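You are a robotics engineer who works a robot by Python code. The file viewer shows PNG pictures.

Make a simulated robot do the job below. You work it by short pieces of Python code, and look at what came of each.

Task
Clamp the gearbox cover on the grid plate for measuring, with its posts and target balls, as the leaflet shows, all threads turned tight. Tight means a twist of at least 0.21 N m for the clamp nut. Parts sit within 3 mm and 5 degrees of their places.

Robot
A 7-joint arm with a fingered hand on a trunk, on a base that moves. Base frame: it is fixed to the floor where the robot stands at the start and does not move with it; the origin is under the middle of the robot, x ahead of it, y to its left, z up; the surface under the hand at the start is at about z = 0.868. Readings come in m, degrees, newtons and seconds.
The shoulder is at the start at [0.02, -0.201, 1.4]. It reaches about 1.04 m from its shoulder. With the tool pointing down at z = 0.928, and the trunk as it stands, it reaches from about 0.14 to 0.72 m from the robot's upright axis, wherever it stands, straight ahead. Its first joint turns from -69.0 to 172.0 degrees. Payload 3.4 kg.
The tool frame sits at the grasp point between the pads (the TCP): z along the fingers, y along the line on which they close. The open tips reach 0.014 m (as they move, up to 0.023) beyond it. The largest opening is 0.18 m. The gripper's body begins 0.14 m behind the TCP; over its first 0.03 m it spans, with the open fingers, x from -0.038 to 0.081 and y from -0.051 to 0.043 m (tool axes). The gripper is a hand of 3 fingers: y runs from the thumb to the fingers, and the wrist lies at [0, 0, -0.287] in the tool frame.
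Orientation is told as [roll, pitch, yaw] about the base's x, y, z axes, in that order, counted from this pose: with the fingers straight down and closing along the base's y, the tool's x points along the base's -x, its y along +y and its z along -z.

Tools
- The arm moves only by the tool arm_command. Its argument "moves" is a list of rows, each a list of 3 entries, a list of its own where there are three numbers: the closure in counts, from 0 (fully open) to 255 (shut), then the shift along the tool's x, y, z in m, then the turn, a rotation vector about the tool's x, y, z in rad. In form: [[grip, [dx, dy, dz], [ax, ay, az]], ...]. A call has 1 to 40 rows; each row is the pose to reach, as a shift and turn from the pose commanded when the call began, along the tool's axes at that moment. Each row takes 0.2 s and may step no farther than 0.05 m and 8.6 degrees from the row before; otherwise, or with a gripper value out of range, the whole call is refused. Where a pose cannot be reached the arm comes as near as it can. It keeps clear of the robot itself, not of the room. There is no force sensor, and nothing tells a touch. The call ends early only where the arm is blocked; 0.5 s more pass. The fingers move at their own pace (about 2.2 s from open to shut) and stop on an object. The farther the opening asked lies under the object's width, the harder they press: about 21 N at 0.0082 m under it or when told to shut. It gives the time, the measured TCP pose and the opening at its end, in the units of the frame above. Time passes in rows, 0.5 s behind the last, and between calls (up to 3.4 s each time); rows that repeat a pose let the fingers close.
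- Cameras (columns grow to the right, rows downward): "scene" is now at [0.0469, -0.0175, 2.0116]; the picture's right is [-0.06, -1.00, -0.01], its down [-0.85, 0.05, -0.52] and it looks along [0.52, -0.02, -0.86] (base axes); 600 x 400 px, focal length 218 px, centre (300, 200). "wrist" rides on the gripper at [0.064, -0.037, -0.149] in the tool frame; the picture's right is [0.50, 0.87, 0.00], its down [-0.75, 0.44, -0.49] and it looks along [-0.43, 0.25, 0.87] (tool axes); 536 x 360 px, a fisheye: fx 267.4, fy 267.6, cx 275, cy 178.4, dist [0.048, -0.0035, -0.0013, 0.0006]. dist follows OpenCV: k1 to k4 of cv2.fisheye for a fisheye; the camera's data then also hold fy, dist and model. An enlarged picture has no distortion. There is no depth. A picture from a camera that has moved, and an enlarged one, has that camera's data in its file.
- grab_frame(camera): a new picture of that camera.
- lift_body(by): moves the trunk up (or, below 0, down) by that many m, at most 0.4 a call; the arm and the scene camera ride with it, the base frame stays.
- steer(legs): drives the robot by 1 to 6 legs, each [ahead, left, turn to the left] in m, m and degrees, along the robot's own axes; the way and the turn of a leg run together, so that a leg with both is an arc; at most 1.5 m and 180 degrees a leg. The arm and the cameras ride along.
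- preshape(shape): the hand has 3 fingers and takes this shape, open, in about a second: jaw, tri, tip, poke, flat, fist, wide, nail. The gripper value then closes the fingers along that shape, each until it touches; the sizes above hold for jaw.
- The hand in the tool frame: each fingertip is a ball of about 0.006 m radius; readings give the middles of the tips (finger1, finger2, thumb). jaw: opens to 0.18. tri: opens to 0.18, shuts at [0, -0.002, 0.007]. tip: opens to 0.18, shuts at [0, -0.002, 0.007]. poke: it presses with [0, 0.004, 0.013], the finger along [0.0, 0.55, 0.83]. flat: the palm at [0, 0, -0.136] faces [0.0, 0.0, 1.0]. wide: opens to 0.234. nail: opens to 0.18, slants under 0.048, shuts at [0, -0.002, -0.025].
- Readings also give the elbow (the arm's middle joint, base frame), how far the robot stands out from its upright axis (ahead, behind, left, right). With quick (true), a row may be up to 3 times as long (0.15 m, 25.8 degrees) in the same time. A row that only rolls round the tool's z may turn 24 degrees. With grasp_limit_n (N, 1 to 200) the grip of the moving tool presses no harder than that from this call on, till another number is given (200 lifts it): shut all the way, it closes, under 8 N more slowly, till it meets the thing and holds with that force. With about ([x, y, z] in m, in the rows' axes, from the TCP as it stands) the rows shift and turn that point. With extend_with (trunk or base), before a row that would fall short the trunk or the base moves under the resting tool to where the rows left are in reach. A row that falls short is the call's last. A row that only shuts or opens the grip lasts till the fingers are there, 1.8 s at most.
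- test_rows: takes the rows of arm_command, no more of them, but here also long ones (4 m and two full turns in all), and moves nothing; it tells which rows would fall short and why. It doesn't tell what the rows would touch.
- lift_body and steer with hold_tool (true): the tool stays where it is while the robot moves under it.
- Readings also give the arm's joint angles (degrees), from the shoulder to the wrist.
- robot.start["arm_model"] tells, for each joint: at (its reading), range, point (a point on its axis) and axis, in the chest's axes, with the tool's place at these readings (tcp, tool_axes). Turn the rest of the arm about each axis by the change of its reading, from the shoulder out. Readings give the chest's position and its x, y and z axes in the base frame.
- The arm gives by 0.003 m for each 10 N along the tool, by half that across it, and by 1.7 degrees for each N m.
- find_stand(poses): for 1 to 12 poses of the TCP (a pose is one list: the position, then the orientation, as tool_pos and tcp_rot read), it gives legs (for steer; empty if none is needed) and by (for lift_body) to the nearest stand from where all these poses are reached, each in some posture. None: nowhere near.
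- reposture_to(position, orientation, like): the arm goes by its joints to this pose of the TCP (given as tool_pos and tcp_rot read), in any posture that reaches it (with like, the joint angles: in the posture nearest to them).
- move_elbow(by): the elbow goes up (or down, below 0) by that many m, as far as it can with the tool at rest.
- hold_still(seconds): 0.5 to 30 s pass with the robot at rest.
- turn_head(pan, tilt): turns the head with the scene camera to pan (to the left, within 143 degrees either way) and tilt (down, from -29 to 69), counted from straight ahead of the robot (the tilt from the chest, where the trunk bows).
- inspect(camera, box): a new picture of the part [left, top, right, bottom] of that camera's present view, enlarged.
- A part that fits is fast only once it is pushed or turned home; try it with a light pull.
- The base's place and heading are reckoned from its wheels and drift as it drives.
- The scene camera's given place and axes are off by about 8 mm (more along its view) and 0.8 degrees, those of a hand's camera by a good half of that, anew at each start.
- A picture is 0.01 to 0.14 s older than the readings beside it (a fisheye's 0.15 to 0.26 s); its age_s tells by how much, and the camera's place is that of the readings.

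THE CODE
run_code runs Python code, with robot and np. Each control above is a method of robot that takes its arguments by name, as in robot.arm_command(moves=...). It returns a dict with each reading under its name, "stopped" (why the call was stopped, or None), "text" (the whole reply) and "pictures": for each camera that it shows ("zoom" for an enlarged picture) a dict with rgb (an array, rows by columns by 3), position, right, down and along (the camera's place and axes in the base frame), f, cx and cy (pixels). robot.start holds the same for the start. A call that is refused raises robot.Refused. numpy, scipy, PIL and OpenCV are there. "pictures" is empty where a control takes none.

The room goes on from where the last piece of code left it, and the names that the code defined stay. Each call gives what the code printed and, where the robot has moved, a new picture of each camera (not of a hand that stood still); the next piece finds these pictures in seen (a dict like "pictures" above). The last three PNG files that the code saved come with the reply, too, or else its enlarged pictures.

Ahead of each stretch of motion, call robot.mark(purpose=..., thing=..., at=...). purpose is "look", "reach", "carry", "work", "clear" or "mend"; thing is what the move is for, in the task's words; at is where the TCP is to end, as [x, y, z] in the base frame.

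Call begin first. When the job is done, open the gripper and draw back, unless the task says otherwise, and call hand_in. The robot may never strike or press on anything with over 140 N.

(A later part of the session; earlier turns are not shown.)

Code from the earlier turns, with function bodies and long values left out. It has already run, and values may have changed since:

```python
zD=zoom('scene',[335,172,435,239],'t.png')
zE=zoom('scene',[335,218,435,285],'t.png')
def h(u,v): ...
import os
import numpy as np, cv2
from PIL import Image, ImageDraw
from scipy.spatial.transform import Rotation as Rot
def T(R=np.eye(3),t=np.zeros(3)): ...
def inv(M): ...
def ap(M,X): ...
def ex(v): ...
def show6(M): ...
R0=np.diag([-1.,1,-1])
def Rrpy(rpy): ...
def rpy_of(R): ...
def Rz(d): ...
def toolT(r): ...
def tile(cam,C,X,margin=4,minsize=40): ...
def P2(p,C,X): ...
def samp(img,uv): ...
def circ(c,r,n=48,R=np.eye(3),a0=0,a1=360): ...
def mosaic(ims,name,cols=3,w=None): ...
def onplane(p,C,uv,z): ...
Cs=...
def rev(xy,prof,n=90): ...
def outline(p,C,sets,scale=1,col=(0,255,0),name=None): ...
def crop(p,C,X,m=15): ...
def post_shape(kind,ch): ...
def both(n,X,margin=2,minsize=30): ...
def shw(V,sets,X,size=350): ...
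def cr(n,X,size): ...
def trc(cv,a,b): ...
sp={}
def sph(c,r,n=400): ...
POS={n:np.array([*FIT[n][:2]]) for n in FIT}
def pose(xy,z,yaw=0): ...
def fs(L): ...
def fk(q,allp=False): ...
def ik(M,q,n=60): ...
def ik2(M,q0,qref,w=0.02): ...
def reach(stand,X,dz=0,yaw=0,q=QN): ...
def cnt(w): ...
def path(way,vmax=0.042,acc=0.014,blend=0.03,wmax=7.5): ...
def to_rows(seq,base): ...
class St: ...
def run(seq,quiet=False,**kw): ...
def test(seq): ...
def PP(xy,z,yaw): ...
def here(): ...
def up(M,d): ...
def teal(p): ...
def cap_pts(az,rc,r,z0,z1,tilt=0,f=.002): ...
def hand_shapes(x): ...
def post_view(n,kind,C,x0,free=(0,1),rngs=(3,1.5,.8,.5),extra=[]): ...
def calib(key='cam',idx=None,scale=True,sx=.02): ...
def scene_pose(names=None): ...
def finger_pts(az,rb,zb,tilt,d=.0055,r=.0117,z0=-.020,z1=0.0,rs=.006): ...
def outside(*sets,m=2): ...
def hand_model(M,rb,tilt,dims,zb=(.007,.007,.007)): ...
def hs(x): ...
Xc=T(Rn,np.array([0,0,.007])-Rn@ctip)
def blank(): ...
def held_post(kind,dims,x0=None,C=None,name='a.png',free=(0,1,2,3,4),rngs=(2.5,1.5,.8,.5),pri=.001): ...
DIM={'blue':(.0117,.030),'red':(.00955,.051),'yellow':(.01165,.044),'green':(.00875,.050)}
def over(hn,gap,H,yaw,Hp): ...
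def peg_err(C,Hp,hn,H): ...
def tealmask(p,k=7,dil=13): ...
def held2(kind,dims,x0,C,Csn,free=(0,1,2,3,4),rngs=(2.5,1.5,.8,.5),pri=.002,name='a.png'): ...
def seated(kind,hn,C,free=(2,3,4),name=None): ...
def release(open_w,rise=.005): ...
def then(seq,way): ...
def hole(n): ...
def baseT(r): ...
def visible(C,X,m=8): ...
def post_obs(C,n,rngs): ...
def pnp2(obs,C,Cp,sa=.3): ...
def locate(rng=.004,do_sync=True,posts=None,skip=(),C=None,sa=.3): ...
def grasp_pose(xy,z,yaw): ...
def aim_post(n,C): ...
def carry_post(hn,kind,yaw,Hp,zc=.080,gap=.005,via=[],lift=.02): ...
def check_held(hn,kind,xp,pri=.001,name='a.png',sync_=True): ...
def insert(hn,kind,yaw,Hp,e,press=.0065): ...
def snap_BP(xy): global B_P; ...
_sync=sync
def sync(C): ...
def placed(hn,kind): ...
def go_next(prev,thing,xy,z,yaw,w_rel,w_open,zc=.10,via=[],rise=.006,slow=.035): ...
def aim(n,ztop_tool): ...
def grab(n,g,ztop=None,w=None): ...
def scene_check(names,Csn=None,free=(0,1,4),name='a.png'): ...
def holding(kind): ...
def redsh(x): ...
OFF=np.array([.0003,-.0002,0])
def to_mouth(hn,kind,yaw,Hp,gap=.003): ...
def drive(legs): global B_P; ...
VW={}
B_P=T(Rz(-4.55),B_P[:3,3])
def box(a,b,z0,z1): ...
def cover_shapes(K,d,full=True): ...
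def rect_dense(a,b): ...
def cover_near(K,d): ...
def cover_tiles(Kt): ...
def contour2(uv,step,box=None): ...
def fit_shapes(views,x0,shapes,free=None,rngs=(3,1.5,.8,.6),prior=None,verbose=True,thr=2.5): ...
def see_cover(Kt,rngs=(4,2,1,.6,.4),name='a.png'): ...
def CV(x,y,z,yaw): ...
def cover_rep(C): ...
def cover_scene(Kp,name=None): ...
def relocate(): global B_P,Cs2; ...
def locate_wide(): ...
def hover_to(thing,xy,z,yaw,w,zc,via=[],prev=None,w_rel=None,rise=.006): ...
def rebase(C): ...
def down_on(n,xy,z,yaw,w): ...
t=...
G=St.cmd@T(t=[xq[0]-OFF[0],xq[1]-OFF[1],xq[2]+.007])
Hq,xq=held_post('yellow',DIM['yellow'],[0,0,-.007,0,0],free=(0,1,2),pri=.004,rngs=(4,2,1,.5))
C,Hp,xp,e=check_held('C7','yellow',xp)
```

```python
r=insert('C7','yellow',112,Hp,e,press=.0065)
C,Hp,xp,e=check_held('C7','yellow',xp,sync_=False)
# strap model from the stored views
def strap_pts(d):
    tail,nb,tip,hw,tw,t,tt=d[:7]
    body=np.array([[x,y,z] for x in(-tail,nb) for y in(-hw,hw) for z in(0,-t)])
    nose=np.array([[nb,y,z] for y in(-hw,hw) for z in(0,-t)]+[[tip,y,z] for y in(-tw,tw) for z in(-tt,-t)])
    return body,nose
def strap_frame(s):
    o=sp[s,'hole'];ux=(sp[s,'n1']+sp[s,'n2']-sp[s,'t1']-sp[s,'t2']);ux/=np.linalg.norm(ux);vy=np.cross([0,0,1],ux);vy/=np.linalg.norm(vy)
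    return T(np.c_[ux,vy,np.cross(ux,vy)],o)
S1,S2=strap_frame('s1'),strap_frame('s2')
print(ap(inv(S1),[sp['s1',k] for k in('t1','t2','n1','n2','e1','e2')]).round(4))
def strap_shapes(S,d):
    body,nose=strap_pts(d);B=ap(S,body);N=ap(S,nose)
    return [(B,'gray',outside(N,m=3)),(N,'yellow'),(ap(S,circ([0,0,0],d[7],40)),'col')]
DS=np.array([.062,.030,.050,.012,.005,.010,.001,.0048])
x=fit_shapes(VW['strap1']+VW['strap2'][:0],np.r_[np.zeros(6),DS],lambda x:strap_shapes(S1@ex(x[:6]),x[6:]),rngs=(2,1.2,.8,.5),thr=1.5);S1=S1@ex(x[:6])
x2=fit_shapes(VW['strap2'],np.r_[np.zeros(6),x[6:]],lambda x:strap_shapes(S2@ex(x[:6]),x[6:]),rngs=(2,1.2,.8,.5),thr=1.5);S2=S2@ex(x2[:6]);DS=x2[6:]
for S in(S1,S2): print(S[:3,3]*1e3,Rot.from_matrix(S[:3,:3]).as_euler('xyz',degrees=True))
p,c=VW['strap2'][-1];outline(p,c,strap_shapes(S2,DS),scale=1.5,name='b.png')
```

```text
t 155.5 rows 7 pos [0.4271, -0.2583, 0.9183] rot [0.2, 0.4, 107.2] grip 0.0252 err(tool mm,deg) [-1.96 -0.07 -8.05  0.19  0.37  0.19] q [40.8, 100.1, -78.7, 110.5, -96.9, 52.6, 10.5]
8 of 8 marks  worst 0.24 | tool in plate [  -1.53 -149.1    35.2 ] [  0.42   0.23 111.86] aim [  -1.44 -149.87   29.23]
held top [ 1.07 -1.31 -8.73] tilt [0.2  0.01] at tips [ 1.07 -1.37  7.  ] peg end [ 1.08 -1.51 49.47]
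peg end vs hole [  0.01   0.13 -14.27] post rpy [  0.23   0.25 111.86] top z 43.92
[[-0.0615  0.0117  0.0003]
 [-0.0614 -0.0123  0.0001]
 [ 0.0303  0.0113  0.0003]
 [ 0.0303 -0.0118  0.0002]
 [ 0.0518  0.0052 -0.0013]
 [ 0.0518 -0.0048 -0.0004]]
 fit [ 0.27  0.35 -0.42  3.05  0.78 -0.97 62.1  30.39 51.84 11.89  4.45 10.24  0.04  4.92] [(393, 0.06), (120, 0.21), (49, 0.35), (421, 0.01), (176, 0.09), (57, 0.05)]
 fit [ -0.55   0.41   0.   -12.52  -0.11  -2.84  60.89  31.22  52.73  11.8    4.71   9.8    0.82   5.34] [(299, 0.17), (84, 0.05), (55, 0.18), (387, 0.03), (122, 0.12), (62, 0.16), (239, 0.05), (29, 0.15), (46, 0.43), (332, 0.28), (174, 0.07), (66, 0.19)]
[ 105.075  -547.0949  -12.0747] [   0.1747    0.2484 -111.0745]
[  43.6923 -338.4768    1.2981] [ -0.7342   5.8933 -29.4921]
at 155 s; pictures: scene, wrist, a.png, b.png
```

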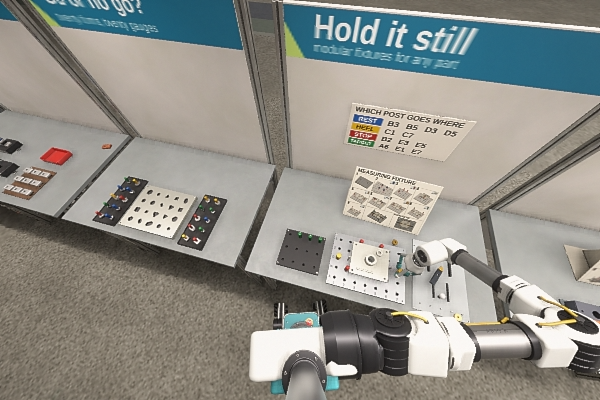

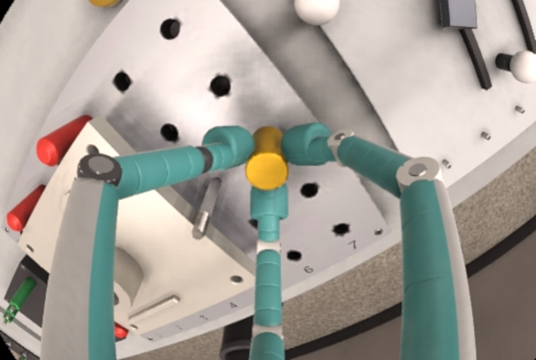

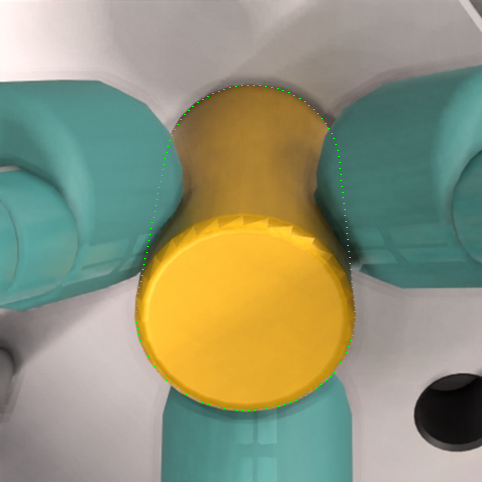

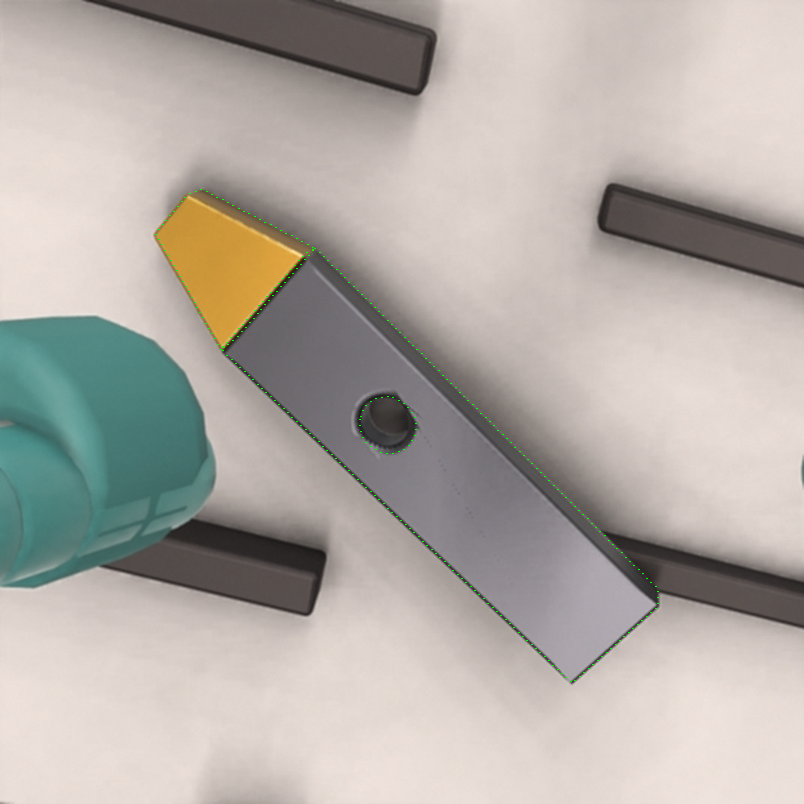

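```python
placed('C7','yellow')
G=PP([.02,-.17],.105,100)
robot.mark(purpose='clear',thing='heel post',at=G[:3,3].tolist())
s=release(.040,.006)
r=run(then(s,[(up(s[-1][0],.04),cnt(.040),.02,.015),(G,cnt(.056),None)]))
robot.mark(purpose='reach',thing='clamp strap',at=PP(S1[:2,3],0,0)[:3,3].tolist())
r=drive([[-0.100,-0.138,0]])
relocate();blank()
```

```text
t 158.3 rows 8 pos [0.4482, -0.2811, 0.9879] rot [0.2, 0.1, 95.4] grip 0.0559 err(tool mm,deg) [-0.82 -0.95 -1.88 -0.2   0.1  -0.02] q [46.4, 105.3, -75.1, 110.1, -89.4, 60.7, 14.8]
None 160.4 [-0.0085, -0.0035, 14.4] [0.3867, -0.4381, 0.9875] [0.3, -0.1, 95.6] [-3.85  1.19 -1.48 -0.3  -0.1  -0.02]
scene 18 0.12 [ 0.65 -0.15 -0.39  0.04  0.05  0.04]
yaw -4.552805216545505 shift [-0.693   1.4309 -0.7062] [ 0.    -0.004  0.   ]
at 160 s; pictures: scene, wrist, a.png
```

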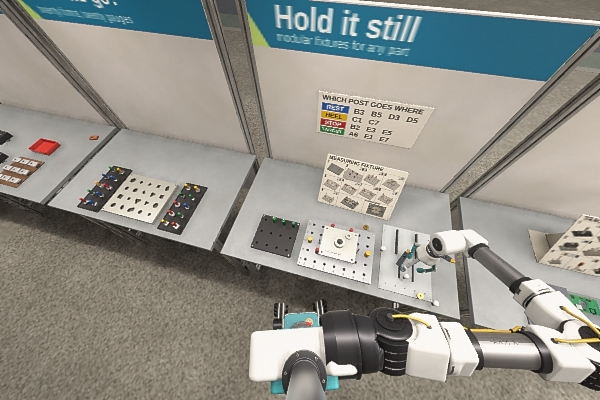

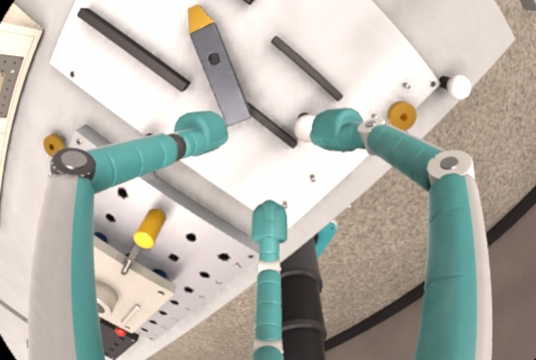

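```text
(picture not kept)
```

```python
C=locate_wide();rebase(C)
def strap_tiles(cam,C,S):
    V=[]
    for a,b in((-.066,-.022),(-.024,.020),(.014,.056)):
        X=ap(S,np.array([[x,y,z] for x in(a,b) for y in(-.017,.017) for z in(0,-.010)]))
        if visible(C,X.mean(0),4): V.append((tealmask(tile(cam,C,X),7,21),C))
    return V
Vn=strap_tiles('wrist',C,S2)
def strap_shapes(S,d):
    tail,nb,tip,hw,tw,t,tt,hr,ch=d
    body=np.array([[x,y,z] for x in(-tail,nb) for y,z in((-hw+ch,0),(hw-ch,0),(-hw,-ch),(hw,-ch),(-hw,-t+ch),(hw,-t+ch),(-hw+ch,-t),(hw-ch,-t))])
    nose=np.array([[nb,y,z] for y in(-hw+.0003,hw-.0003) for z in(-.0003,-t)]+[[tip,y,z] for y in(-tw,tw) for z in(-tt,-t)])
    B=ap(S,body);N=ap(S,nose)
    return [(B,'col',outside(N,m=4)),(N,'yellow')]
x=fit_shapes(Vn+VW['strap2'],np.r_[np.zeros(6),DS,.0005],lambda x:strap_shapes(S2@ex(x[:6]),x[6:]),free=[0,1,2,3,4,5,7,8,9,10,11,12],rngs=(1.5,.8,.5),thr=1.5);S2=S2@ex(x[:6]);DS=x[6:]
print(S2[:3,3]*1e3,Rot.from_matrix(S2[:3,:3]).as_euler('xyz',degrees=True))
mosaic([outline(p,c,strap_shapes(S2,DS)+[circ(S2[:3,3],.0045,40,S2[:3,:3]),circ(ap(S2,[0,0,-.01]),.0045,40,S2[:3,:3])]) for p,c in Vn],'a.png',cols=3,w=480)
for nm,uv in[('longL near',(433,207)),('longR near',(653,208)),('shortL near',(520,468)),('shortR far',(637,296)),('shortR near',(672,470))]: print(nm,onplane(zE,Cs,h(*uv),-.003).round(4))
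for nm,uv in[('longL far',(394,490)),('longR far',(600,492))]: print(nm,onplane(zD,Cs,h(*uv),-.003).round(4))
for uv in[(393,569),(502,570),(611,571),(720,572),(829,572)]: print('pin',onplane(zE,Cs,h(*uv),-.005).round(4),end=' ')
```

```text
(np.float64(679.5802356501537), array([ 0.002, -0.002,  0.   ]))
6 of 6 marks ['A6', 'A7', 'B6', 'B7', 'D6', 'D7'] worst 0.01 | tool in plate [ -28.85 -328.9   104.59] [  0.26  -0.01 100.03] aim was off by [-2.47  1.12 -0.41]
tool in plate [ -28.85 -328.9   104.59] [  0.26  -0.01 100.03] aim was off by [ 1.85 -3.59  0.02]
 fit [ -0.24   0.17   0.32 -36.33  -2.54  -0.57  60.89  31.43  52.95  11.97   4.73  10.19   1.15   5.34   0.5 ] [(158, 0.01), (130, 0.01), (18, 0.08), (67, 0.0), (128, 0.04), (300, 0.27), (84, 0.06), (403, 0.05), (121, 0.09), (245, 0.06), (29, 0.1), (351, 0.2), (175, 0.13)]
[  43.5997 -338.2202    1.6341] [ -2.8184   5.7466 -29.5202]
longL near [ 0.0521 -0.2982 -0.003 ]
longR near [ 0.0524 -0.3978 -0.003 ]
shortL near [-0.0675 -0.3174 -0.003 ]
shortR far [ 0.0105 -0.3826 -0.003 ]
shortR near [-0.0677 -0.3826 -0.003 ]
longL far [ 0.1885 -0.3003 -0.003 ]
longR far [ 0.188  -0.3989 -0.003 ]
pin [-0.1106 -0.2571 -0.005 ] pin [-0.1106 -0.3031 -0.005 ] pin [-0.1106 -0.3491 -0.005 ] pin [-0.1106 -0.395  -0.005 ] pin [-0.1101 -0.4409 -0.005 ]
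at 160 s; pictures: a.png
```

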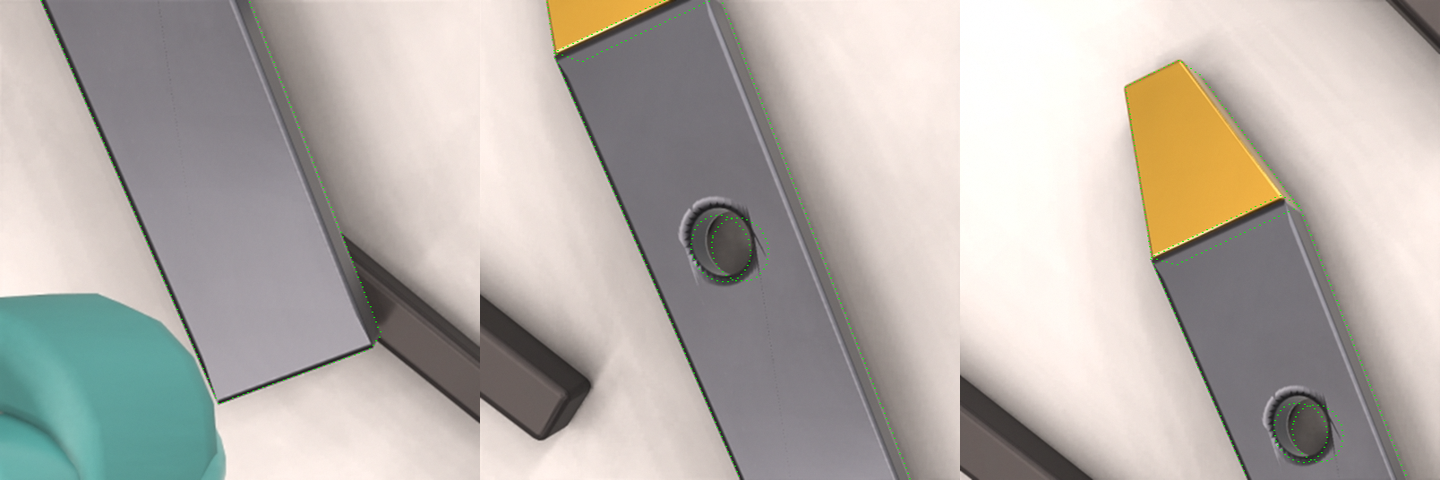

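```python
p=tile('wrist',C,ap(S2,rev([0,0],[(.009,0),(.009,-.01)],8)),minsize=24,margin=0)
# rectify to the strap's top face
def rectify(p,C,S,half,z=0,n=600):
    g=np.linspace(-half,half,n);U,Vv=np.meshgrid(g,-g);X=ap(S,np.c_[U.ravel(),Vv.ravel(),np.full(U.size,z)])
    im=Image.fromarray(np.clip(samp(p['rgb'].astype(float),P2(p,C,X)).reshape(n,n,3)*1.3,0,255).astype(np.uint8));d=ImageDraw.Draw(im);k=n/(2*half)
    for m in np.arange(-half,half+1e-9,.001):
        L=12 if abs(round(m*1e3))%5==0 else 5;d.line([(n/2+m*k,n/2-L),(n/2+m*k,n/2+L)],fill=(0,255,0));d.line([(n/2-L,n/2+m*k),(n/2+L,n/2+m*k)],fill=(0,255,0))
    return im
mosaic([rectify(p,C,S2,.008,0),rectify(p,C,S2,.008,-.0102)],'a.png',cols=2)
print(ap(inv(S2),C[:3,3]))
```

```text
[-0.0269 -0.0662  0.2355]
at 160 s; pictures: a.png
```

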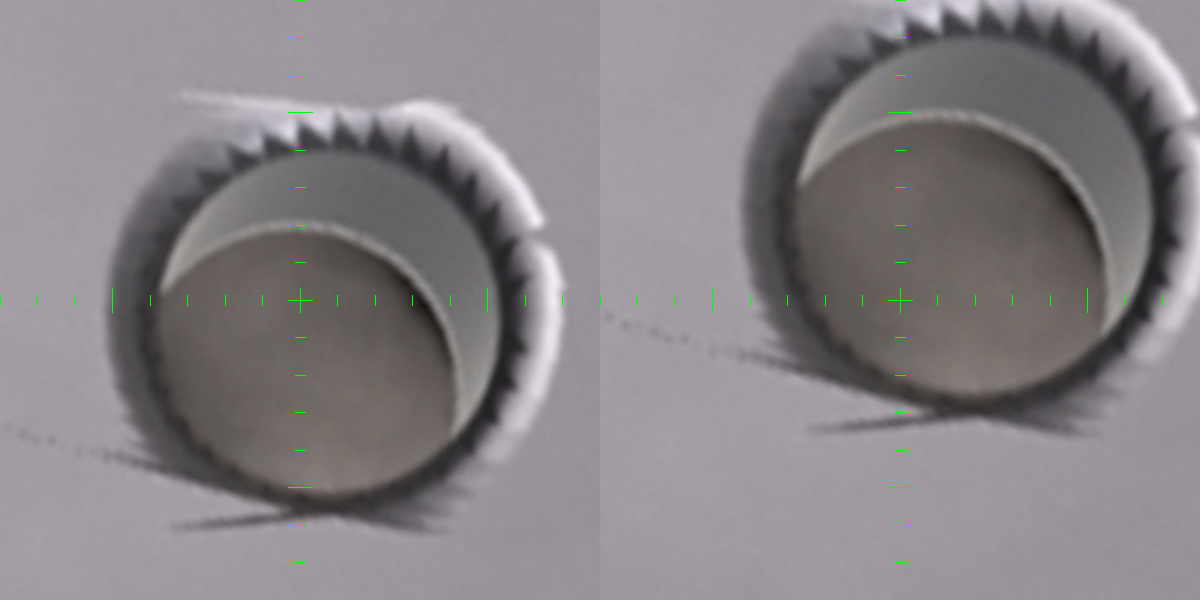

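```python
S2=S2@T(t=[.001,0,0]);DS=np.array([.0619,.0304,.0519,.01197,.00473,.0101,.0011,.0053,.0005])
x=fit_shapes(VW['strap1'],np.zeros(6),lambda x:strap_shapes(S1@ex(x),DS),rngs=(1.5,.8,.5),thr=1.5,prior=lambda z:z[3:5]*300);S1=S1@ex(x)
S1=T(Rz(rpy_of(S1[:3,:3]@R0)[2]),[S1[0,3],S1[1,3],-.0115]);print(S1[:3,3])
print('tray edge',onplane(zE,Cs,h(913,650),-.0135),onplane(zD,Cs,h(738,465),-.0135),onplane(zE,Cs,h(322,645),-.0135),onplane(zD,Cs,h(230,463),-.0135))
def GS(s=-.015,z=.0035,lat=-.0055): return T(Rrpy([0,0,180]),[s,lat,z])
G=B_P@S1@GS()
seq=path([here(),(up(G,.09),cnt(.054),None,.05),(up(G,.035),cnt(.054),None)])
t=test(seq+[(G,cnt(.054))]);assert 'every row' in t['text']
robot.mark(purpose='reach',thing='clamp strap',at=G[:3,3].tolist())
r=run(seq)
def see_strap(St_,rngs=(5,3,1.5,.8,.5),name='a.png',tiltw=20,zw=0):
    V=strap_tiles('wrist',Xc,St_)
    x=fit_shapes(V,np.zeros(6),lambda x:strap_shapes(St_@ex(x),DS),rngs=rngs,thr=1.5,prior=lambda z:[z[3]*tiltw*3,z[4]*tiltw,z[2]*zw]);Sn=St_@ex(x)
    if name: mosaic([outline(p,c,strap_shapes(Sn,DS)+[ap(Sn,circ([0,0,-.0012],.00455,40))]) for p,c in V],name,cols=3,w=380)
    return Sn
Sn=see_strap(inv(St.cmd)@B_P@S1,tiltw=200);print('tool vs grasp',show6(inv(GS())@inv(Sn)))
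```

```text
fit [-0.19 -0.75  0.68 67.67 -9.78 -3.11] [(393, 0.11), (122, 0.19), (418, 0.08), (174, 0.1)]
[ 0.1044 -0.5467 -0.0115]
tray edge [-0.14   -0.4724 -0.0135] [ 0.2086 -0.473  -0.0135] [-0.1405 -0.2251 -0.0135] [ 0.2083 -0.2258 -0.0135]
11 rows: every row is in reach
fingertips at the last pose, as now bent (base frame): [[0.474, -0.671, 0.868], [0.5, -0.618, 0.868], [0.533, -0.666, 0.868]]
t 163.0 rows 10 pos [0.5029, -0.6508, 0.9093] rot [0.4, 0.1, 64.2] grip 0.0563 err(tool mm,deg) [ 1.28  0.46 -0.89 -0.4   0.1  -0.03] q [41.5, 85.9, -74.5, 53.4, -71.9, 62.1, 2.5]
 fit [  -1.11    0.98   -0.39 -198.56  -16.46    2.48] [(225, 0.03), (267, 0.02), (69, 0.09), (112, 0.06), (160, 0.14)]
tool vs grasp [  1.71   8.51 -33.57  11.38  -0.94   0.14]
at 163 s; pictures: scene, wrist, a.png
```

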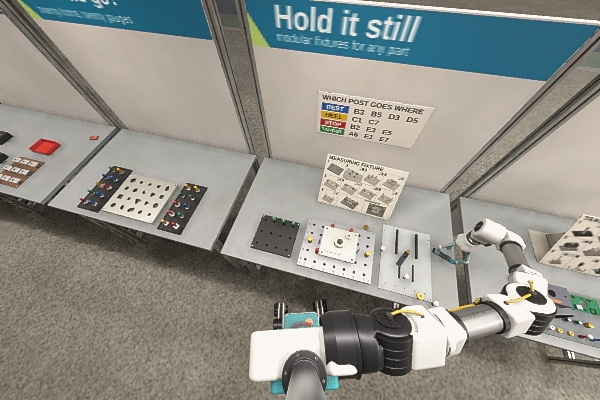

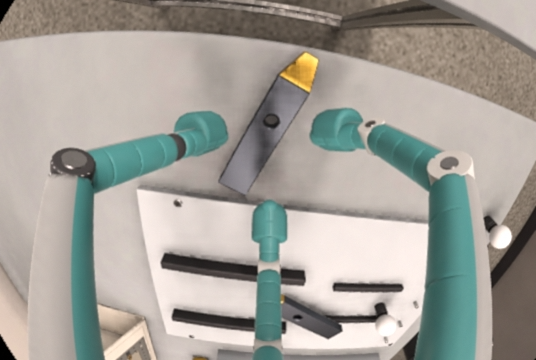

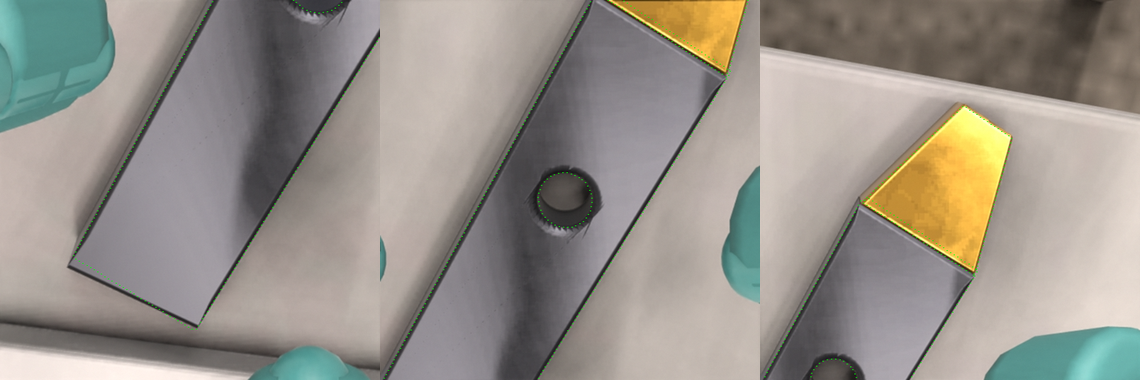

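```python
def strap_near(S):
    tail,nb,tip,hw,tw,t,tt,hr,ch=DS
    top=np.array([[x,y,-.0005] for x in(-tail,nb) for y in(-hw,hw)])
    nose=np.array([[nb,y,z] for y in(-hw+.0003,hw-.0003) for z in(-.0003,-t)]+[[tip,y,z] for y in(-tw,tw) for z in(-tt,-t)])
    B=ap(S,top);N=ap(S,nose)
    return [(B,'gray',outside(N,m=6)),(N,'yellow',outside(B,m=6))]
def see_strap(St_,rngs=(5,3,1.5,.8,.5),name='a.png',tiltw=20,zw=0):
    V=strap_tiles('wrist',Xc,St_)
    x=fit_shapes(V,np.zeros(6),lambda x:strap_near(St_@ex(x)),free=[0,1,2,4,5],rngs=rngs,thr=1.5,prior=lambda z:[z[4]*tiltw,z[2]*zw]);Sn=St_@ex(x)
    if name: mosaic([outline(p,c,strap_near(Sn)+[ap(Sn,circ([0,0,-.0012],.00455,40))]) for p,c in V],name,cols=3,w=380)
    return Sn
Sn=see_strap(inv(T(toolT(St.r)[:3,:3],St.cmd[:3,3]))@B_P@S1,tiltw=500);print('tool vs grasp',show6(inv(GS())@inv(Sn)))
```

```text
fit [-0.39  0.69  1.37  0.   -0.04  2.41] [(234, 0.01), (259, 0.03), (22, 0.02), (109, 0.02), (115, 0.08)]
tool vs grasp [  0.38   0.65 -33.63  -0.4    0.1    0.11]
at 163 s; pictures: a.png
```

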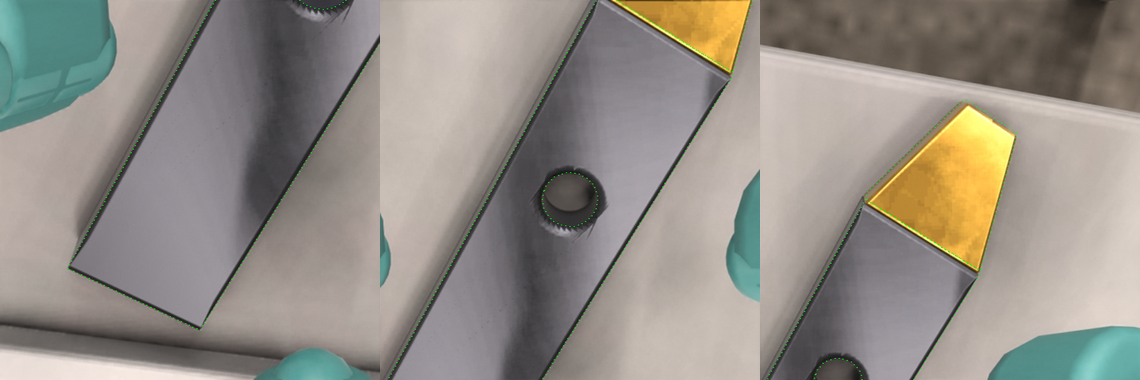

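```python
_sync(S1@inv(Sn)@Xc)
G=B_P@S1@GS()
r=run(path([here(),(up(G,.008),cnt(.054),.014,0),(G,cnt(.054),.005)]));print(r['fingertips'])
Sn=see_strap(inv(T(toolT(St.r)[:3,:3],St.cmd[:3,3]))@B_P@S1,tiltw=500);print('tool vs grasp',show6(inv(GS())@inv(Sn)))
Cs2=scene_pose();p=tile('scene',Cs2,rev(S1[:2,3],[(.07,-.02),(.07,.03)],12));Image.fromarray(p['rgb']).save('b.png')
```

```text
tool in plate [ 104.01 -530.8    25.63] [ 0.4   0.1  68.61] aim was off by [-0.75 -0.12 -1.37]
t 165.3 rows 5 pos [0.5023, -0.6518, 0.8779] rot [0.4, 0.1, 64.2] grip 0.0563 err(tool mm,deg) [ 2.83  1.21 -3.12 -0.4   0.1  -0.03] q [39.2, 82.6, -75.3, 49.5, -69.7, 59.5, 0.4]
[[0.0297, 0.0174, 0.007], [-0.0286, 0.0169, 0.0067], [0.0, -0.0335, 0.0072]]
 fit [-0.83  0.5  -0.35  0.   -5.91  3.29] [(217, 0.01), (255, 0.01), (21, 0.02), (109, 0.02), (116, 0.08)]
tool vs grasp [ 0.84  0.45 -0.43 -0.4  -0.24  0.16]
scene 18 0.14 [-0.22 -2.95 -1.11  0.02  0.    0.  ]
at 165 s; pictures: scene, wrist, a.png, b.png
```

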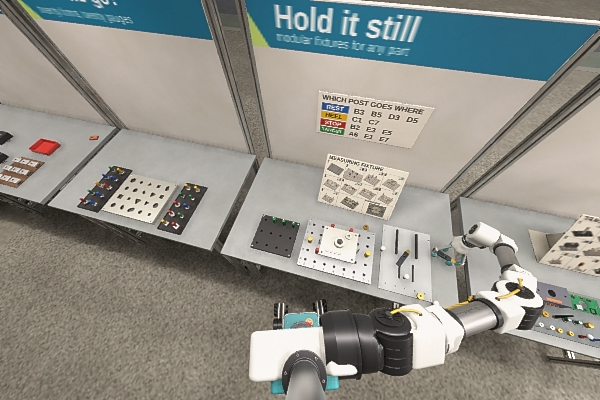

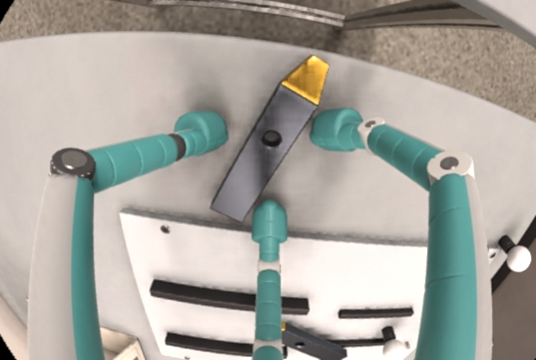

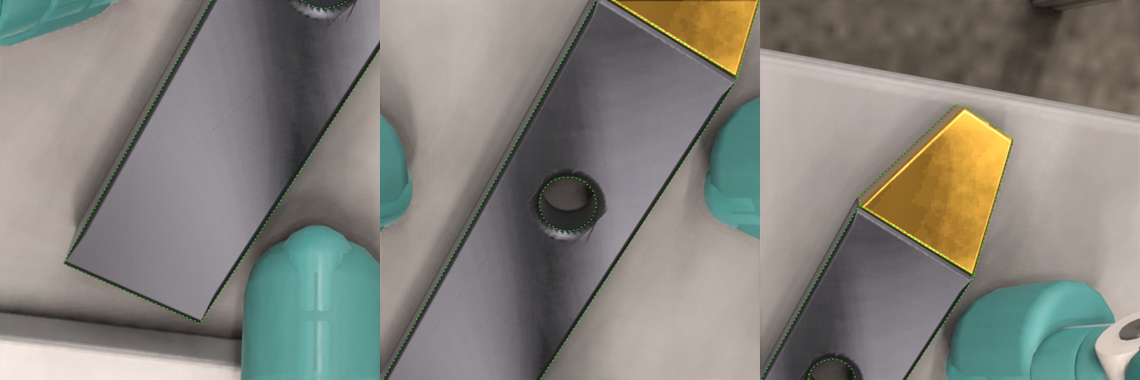

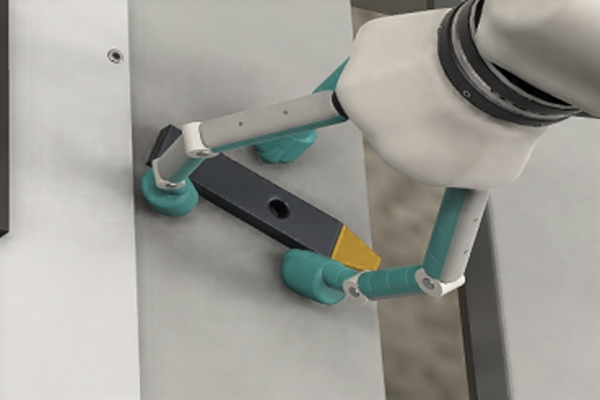

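```python
r=run([(St.cmd,255)]);print(r['fingertips'])
Sn=see_strap(Sn,tiltw=20);print('tool vs grasp',show6(inv(GS())@inv(Sn)))
p=tile('scene',Cs2,rev(S1[:2,3],[(.06,-.02),(.06,.01)],12));Image.fromarray(p['rgb']).save('b.png')
```

```text
t 166.9 rows 1 pos [0.5017, -0.6516, 0.8775] rot [0.4, 0.1, 64.2] grip 0.0288 err(tool mm,deg) [ 2.91  1.84 -2.72 -0.4   0.1  -0.03] q [39.2, 82.7, -75.2, 49.4, -69.8, 59.6, 0.4]
[[0.0079, 0.0086, 0.0041], [-0.0065, 0.0088, 0.0046], [-0.0007, -0.0223, 0.0074]]
 fit [ -0.39   0.42  -0.9    0.    -3.7  -15.67] [(163, 0.02), (175, 0.01), (19, 0.02), (81, 0.02), (115, 0.07)]
tool vs grasp [ 1.35  1.08 -1.39 -0.4  -0.45 -0.74]
at 167 s; pictures: scene, wrist, a.png, b.png
```

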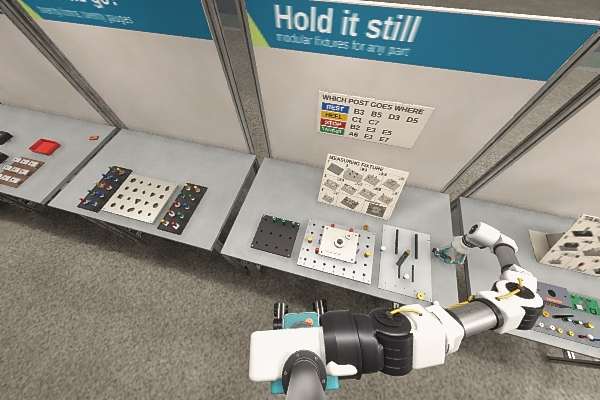

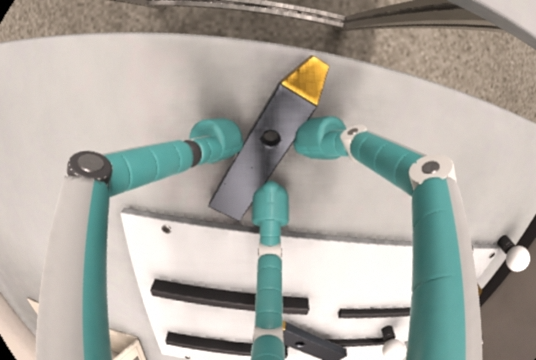

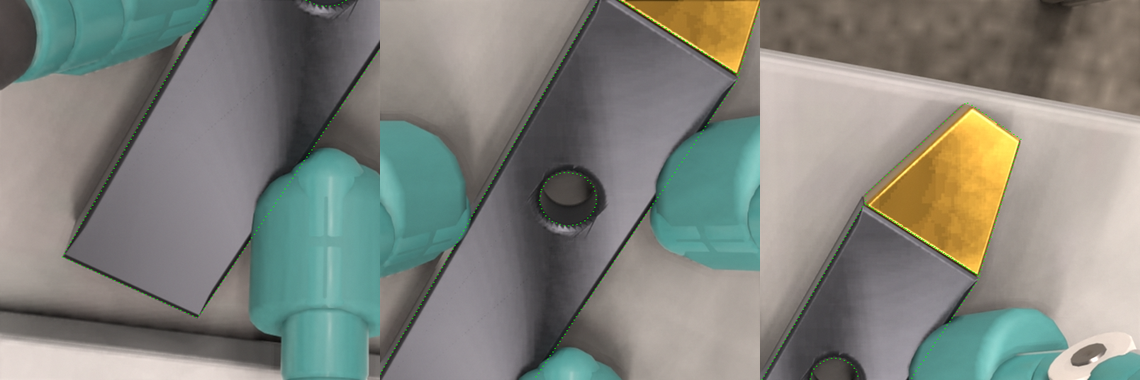

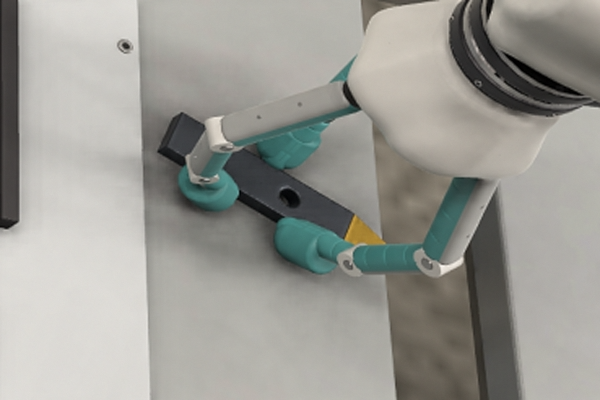

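```python
def SV(hn,z,Sn,dxy=(0,0),dyaw=0):
    "tool pose with the strap level, its hole over the stud, its top at height z"
    return B_P@T(Rz((-90 if hn=='C2' else 90)+dyaw),[hole(hn)[0]+dxy[0],hole(hn)[1]+dxy[1],z])@inv(Sn)
robot.mark(purpose='carry',thing='clamp strap',at=SV('C2',.054,Sn)[:3,3].tolist())
r=run([(up(St.cmd,d),255) for d in(.003,.008,.014)]);print(r['fingertips'])
Sn=see_strap(Sn,tiltw=5,rngs=(8,5,3,1.5,.8,.5));print('tool vs grasp',show6(inv(GS())@inv(Sn)))
p=tile('scene',Cs2,rev(S1[:2,3],[(.06,-.02),(.06,.01)],12));Image.fromarray(p['rgb']).save('b.png')
```

```text
t 168.2 rows 3 pos [0.5031, -0.6516, 0.8906] rot [0.4, 0.1, 64.2] grip 0.0251 err(tool mm,deg) [ 2.3   0.58 -1.82 -0.4   0.1  -0.03] q [39.9, 84.0, -74.7, 51.1, -70.6, 60.6, 1.2]
[[0.005, 0.0074, 0.0041], [-0.0029, 0.0083, 0.0032], [0.0003, -0.0172, 0.0047]]
 fit [ 0.2   1.51 -1.36  0.   29.69 24.64] [(96, 0.03), (126, 0.03), (18, 0.01), (102, 0.01), (75, 0.07)]
tool vs grasp [ 0.77  2.24 -2.33 -0.41  1.25  0.68]
at 168 s; pictures: scene, wrist, a.png, b.png
```

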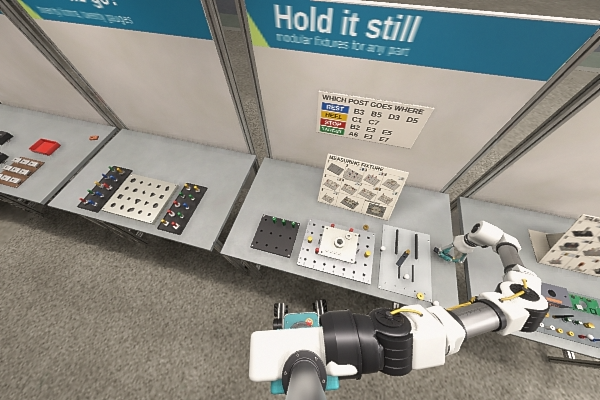

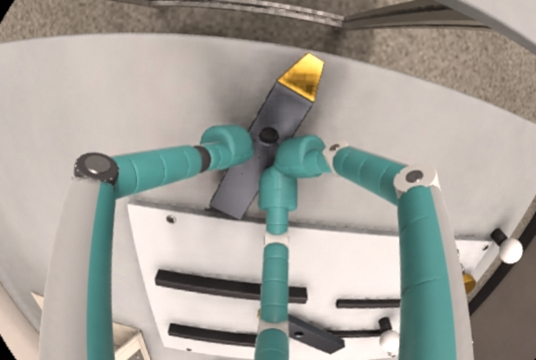

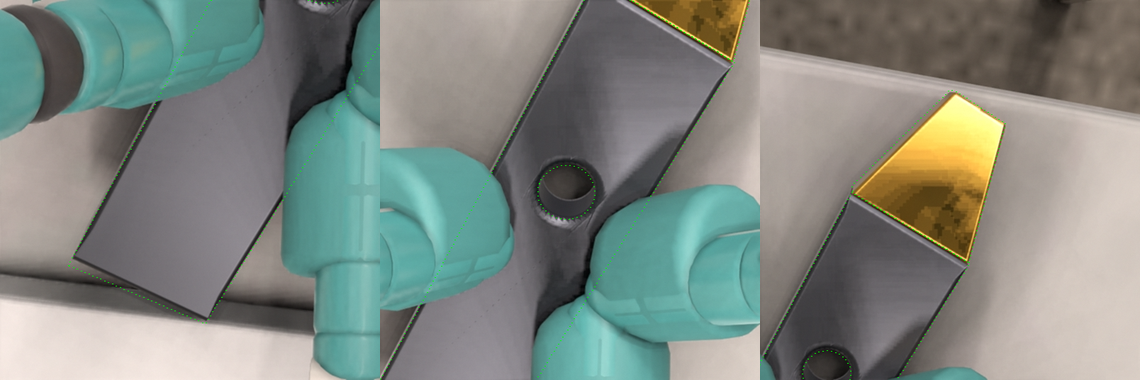

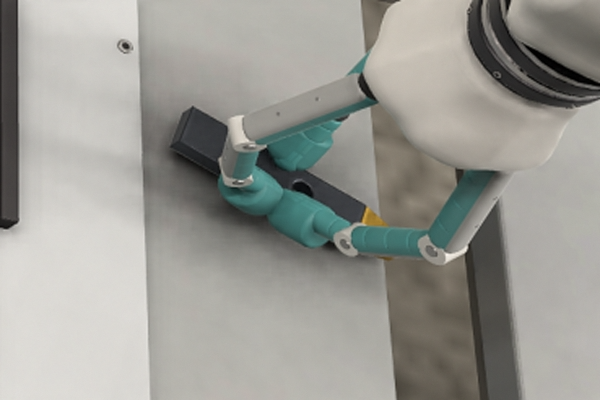

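```python
V=strap_tiles('wrist',Xc,Sn)
best=[]
for r0 in(-.35,-.15,.15,.35):
    x=fit_shapes(V,np.r_[0,0,0,r0,0,0],lambda x:strap_near(Sn@ex(x)),rngs=(3,1.5,.8,.5),thr=1.5);best.append(x)
ims=[Image.fromarray(tile('wrist',Xc,ap(Sn,box(.03,.025,0,-.01)+[-.01,0,0]))['rgb']),Image.fromarray(tile('wrist',Xc,ap(Sn,box(.015,.015,0,-.01)+[-.055,0,0]))['rgb'])]
p=tile('scene',Cs2,rev(S1[:2,3]+[.005,.01],[(.035,-.02),(.035,.01)],12),minsize=20,margin=0);ims.append(Image.fromarray(p['rgb']))
mosaic(ims,'a.png',cols=3,w=500)
```

```text
fit [   0.1     0.09   -1.46 -237.46   12.55    0.51] [(104, 0.08), (128, 0.02), (19, 0.09), (102, 0.03), (114, 0.05)]
 fit [   0.08   -0.15   -1.63 -101.07    1.37   -0.24] [(117, 0.04), (131, 0.04), (19, 0.02), (101, 0.01), (114, 0.07)]
 fit [   0.08   -0.15   -1.62 -100.85    1.67   -0.27] [(116, 0.04), (131, 0.04), (19, 0.02), (101, 0.01), (114, 0.07)]
 fit [  0.09  -0.13  -1.48 -99.48   8.03  -0.73] [(106, 0.04), (129, 0.04), (19, 0.02), (103, 0.01), (114, 0.06)]
at 168 s; pictures: a.png
```

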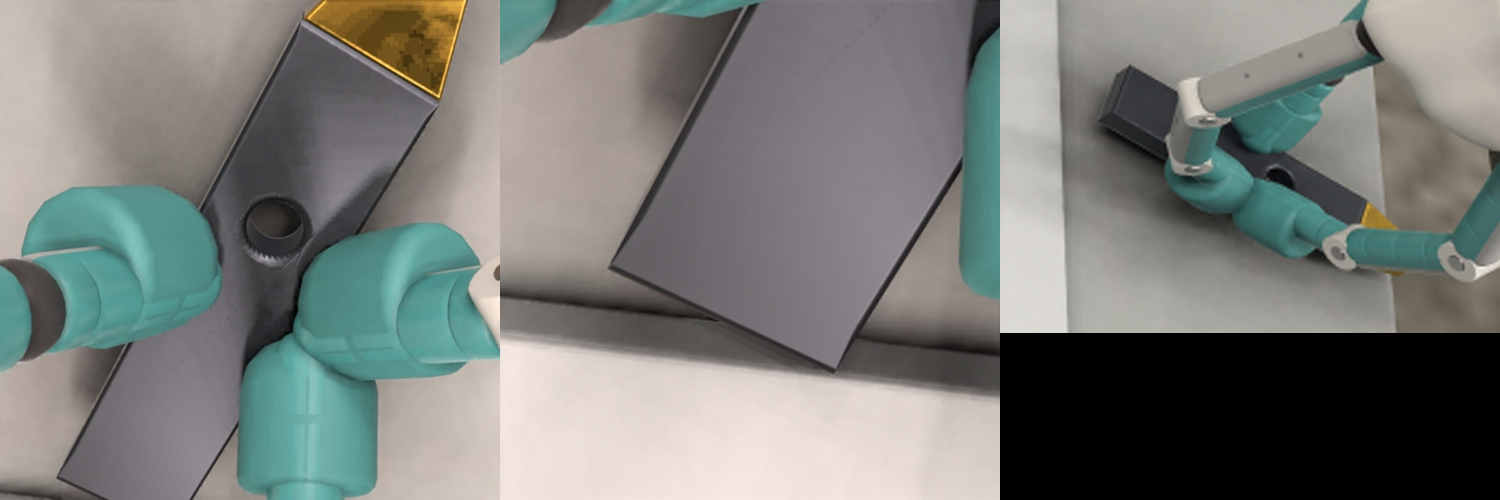

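```python
def GE(s=-.0468,z=.003): return T(Rrpy([0,0,150]),[s,0,z])   # finger2 on the tail's end face
D=T(t=B_P[:3,:3]@[0,-.018,0])@St.cmd
robot.mark(purpose='mend',thing='clamp strap',at=up(D,-.011)[:3,3].tolist())
r=run(path([here(),(up(D,-.003),255,.007,.003),(up(D,-.0115),255,.005)])+[(up(D,-.0115),cnt(.05))])
S1b=T(t=[0,-.018,0])@S1
G=B_P@S1b@GE()
r=run(path([here(),(up(St.cmd,.022),cnt(.05),.012,.008),(up(G,.026),cnt(.044),.02)]))
Sn=see_strap(inv(T(toolT(St.r)[:3,:3],St.cmd[:3,3]))@B_P@S1b,tiltw=500,rngs=(8,5,3,1.5,.8,.5));print('tool vs grasp',show6(inv(GE())@inv(Sn)))
Sb=inv(B_P)@T(toolT(St.r)[:3,:3],St.cmd[:3,3])@Sn;print(Sb[:3,3],rpy_of(Sb[:3,:3]@R0))
```

```text
t 170.1 rows 6 pos [0.5028, -0.6686, 0.8793] rot [0.4, 0.1, 64.2] grip 0.0509 err(tool mm,deg) [ 0.96 -0.02 -2.02 -0.4   0.1  -0.03] q [38.7, 81.8, -74.7, 45.6, -68.4, 60.6, -3.0]
t 173.1 rows 12 pos [0.5196, -0.6417, 0.9016] rot [0.0, 0.2, 34.0] grip 0.0434 err(tool mm,deg) [ 2.1   1.18 -1.32 -0.    0.2   0.17] q [42.8, 82.6, -73.4, 50.0, -74.4, 63.3, 33.1]
 fit [-2.55  1.73  0.69  0.    0.05 10.66] [(215, 0.02), (206, 0.02), (112, 0.03), (96, 0.05)]
tool vs grasp [  2.82  -0.17 -25.31   0.     0.2    0.78]
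[ 0.107  -0.5629 -0.0108] [   0.        0.0028 -110.6628]
at 173 s; pictures: scene, wrist, a.png
```

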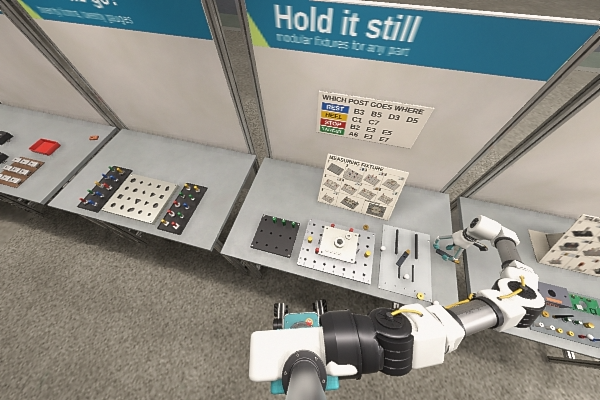

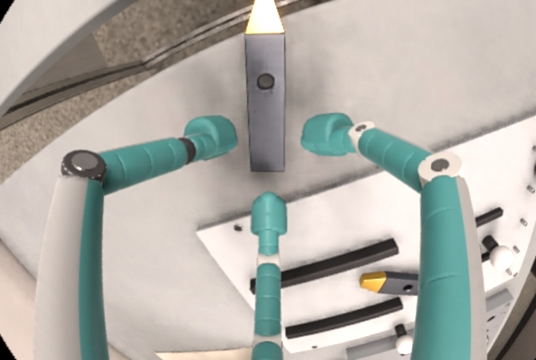

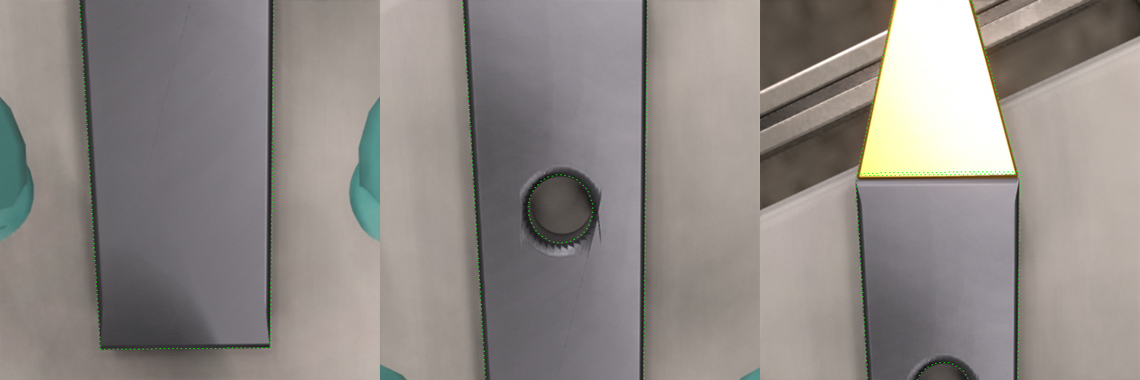

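```python
S1b=T(Rz(-110.66),[.107,-.5629,-.0115]);_sync(S1b@inv(Sn)@Xc)
G=B_P@S1b@GE(z=.0015)
robot.mark(purpose='reach',thing='clamp strap',at=G[:3,3].tolist())
r=run(path([here(),(up(G,.012),cnt(.044),.010,0),(G,cnt(.044),.005)]));print(r['fingertips'])
Sn=see_strap(inv(T(toolT(St.r)[:3,:3],St.cmd[:3,3]))@B_P@S1b,tiltw=500);print('tool vs grasp',show6(inv(GE())@inv(Sn)))
```

```text
tool in plate [ 121.44 -521.03   16.81] [-0.    0.2  38.56] aim was off by [ 0.02  0.01 -0.69]
t 174.7 rows 5 pos [0.5229, -0.6401, 0.8751] rot [0.1, 0.3, 34.6] grip 0.0434 err(tool mm,deg) [ 1.28  0.46 -1.63 -0.1   0.3   0.19] q [45.8, 80.0, -80.1, 46.8, -71.0, 60.9, 30.8]
[[0.0237, 0.0149, 0.0076], [-0.0235, 0.0137, 0.0072], [-0.0004, -0.0274, 0.0073]]
 fit [ 0.24  0.67 -2.1   0.    0.04  4.81] [(181, 0.02), (206, 0.01), (140, 0.03), (68, 0.04)]
tool vs grasp [ 0.01  0.51 -0.6  -0.1   0.3   0.46]
at 175 s; pictures: scene, wrist, a.png
```

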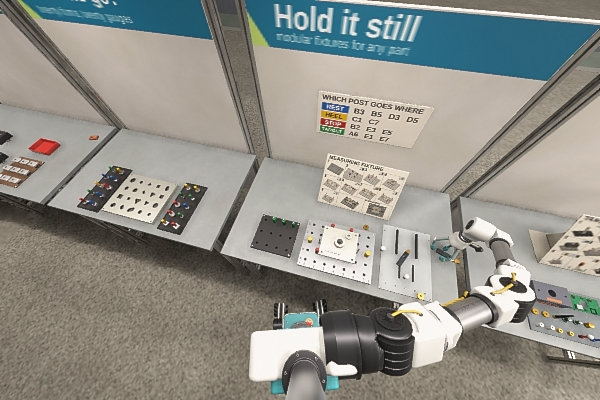

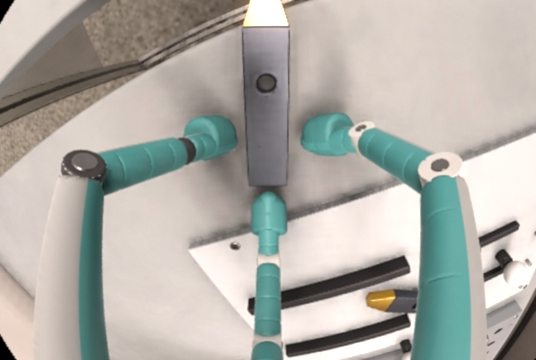

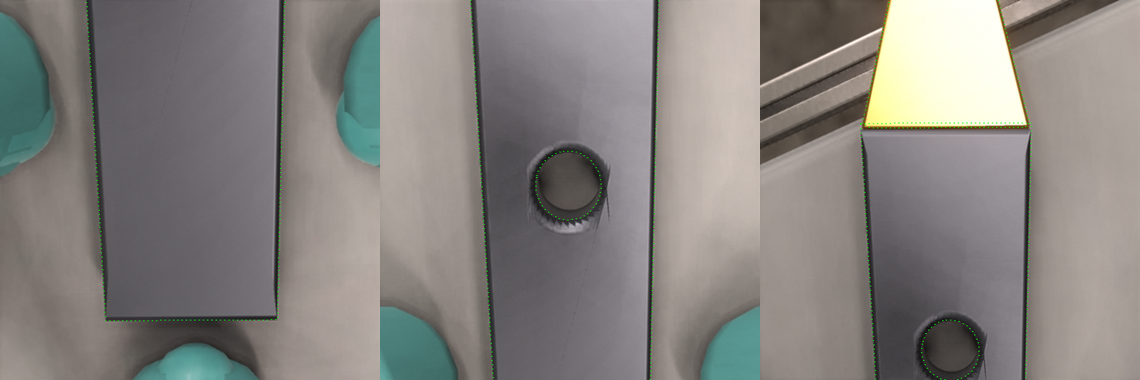

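```python
r=run([(St.cmd,255)],grasp_limit_n=13);print(r['fingertips'])
Sn=see_strap(Sn,tiltw=100,name=None);print('tool vs grasp',show6(inv(GE())@inv(Sn)))
robot.mark(purpose='carry',thing='clamp strap',at=SV('C2',.054,Sn)[:3,3].tolist())
r=run([(up(St.cmd,d),255) for d in(.004,.010,.018)]);print(r['fingertips'])
Sn=see_strap(Sn,tiltw=5,rngs=(6,3,1.5,.8,.5));print('tool vs grasp',show6(inv(GE())@inv(Sn)))
p=tile('scene',Cs2,rev(S1b[:2,3]+[.005,.01],[(.06,-.02),(.06,.01)],12),minsize=20,margin=0);Image.fromarray(p['rgb']).save('b.png')
```

```text
t 176.1 rows 1 pos [0.5229, -0.6402, 0.8747] rot [0.1, 0.3, 34.6] grip 0.026 err(tool mm,deg) [ 1.34  0.38 -1.23 -0.1   0.3   0.19] q [45.7, 80.0, -80.1, 46.8, -71.0, 60.9, 30.8]
[[0.0163, 0.0096, 0.007], [-0.0158, 0.0095, 0.0075], [0.0001, -0.0174, 0.0064]]
 fit [ 1.03 -1.22  0.89  0.    0.53  8.91] [(94, 0.03), (195, 0.01), (142, 0.02), (62, 0.03)]
tool vs grasp [-1.7  -0.41  0.32 -0.09  0.33  0.97]
t 177.3 rows 3 pos [0.5231, -0.6422, 0.8936] rot [0.1, 0.2, 34.6] grip 0.0241 err(tool mm,deg) [ 2.32 -1.38 -2.13 -0.1   0.2   0.19] q [47.1, 81.7, -79.4, 48.9, -72.4, 62.4, 31.9]
[[0.014, 0.0089, 0.0059], [-0.0108, 0.0054, 0.0048], [0.0002, -0.0152, 0.006]]
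 fit [  3.13  -1.01 -10.97   0.   186.28 -25.03] [(86, 0.02), (208, 0.01), (151, 0.01), (63, 0.06)]
tool vs grasp [-5.72  2.25 -0.93  5.33  9.53 -0.44]
at 177 s; pictures: scene, wrist, a.png, b.png
```

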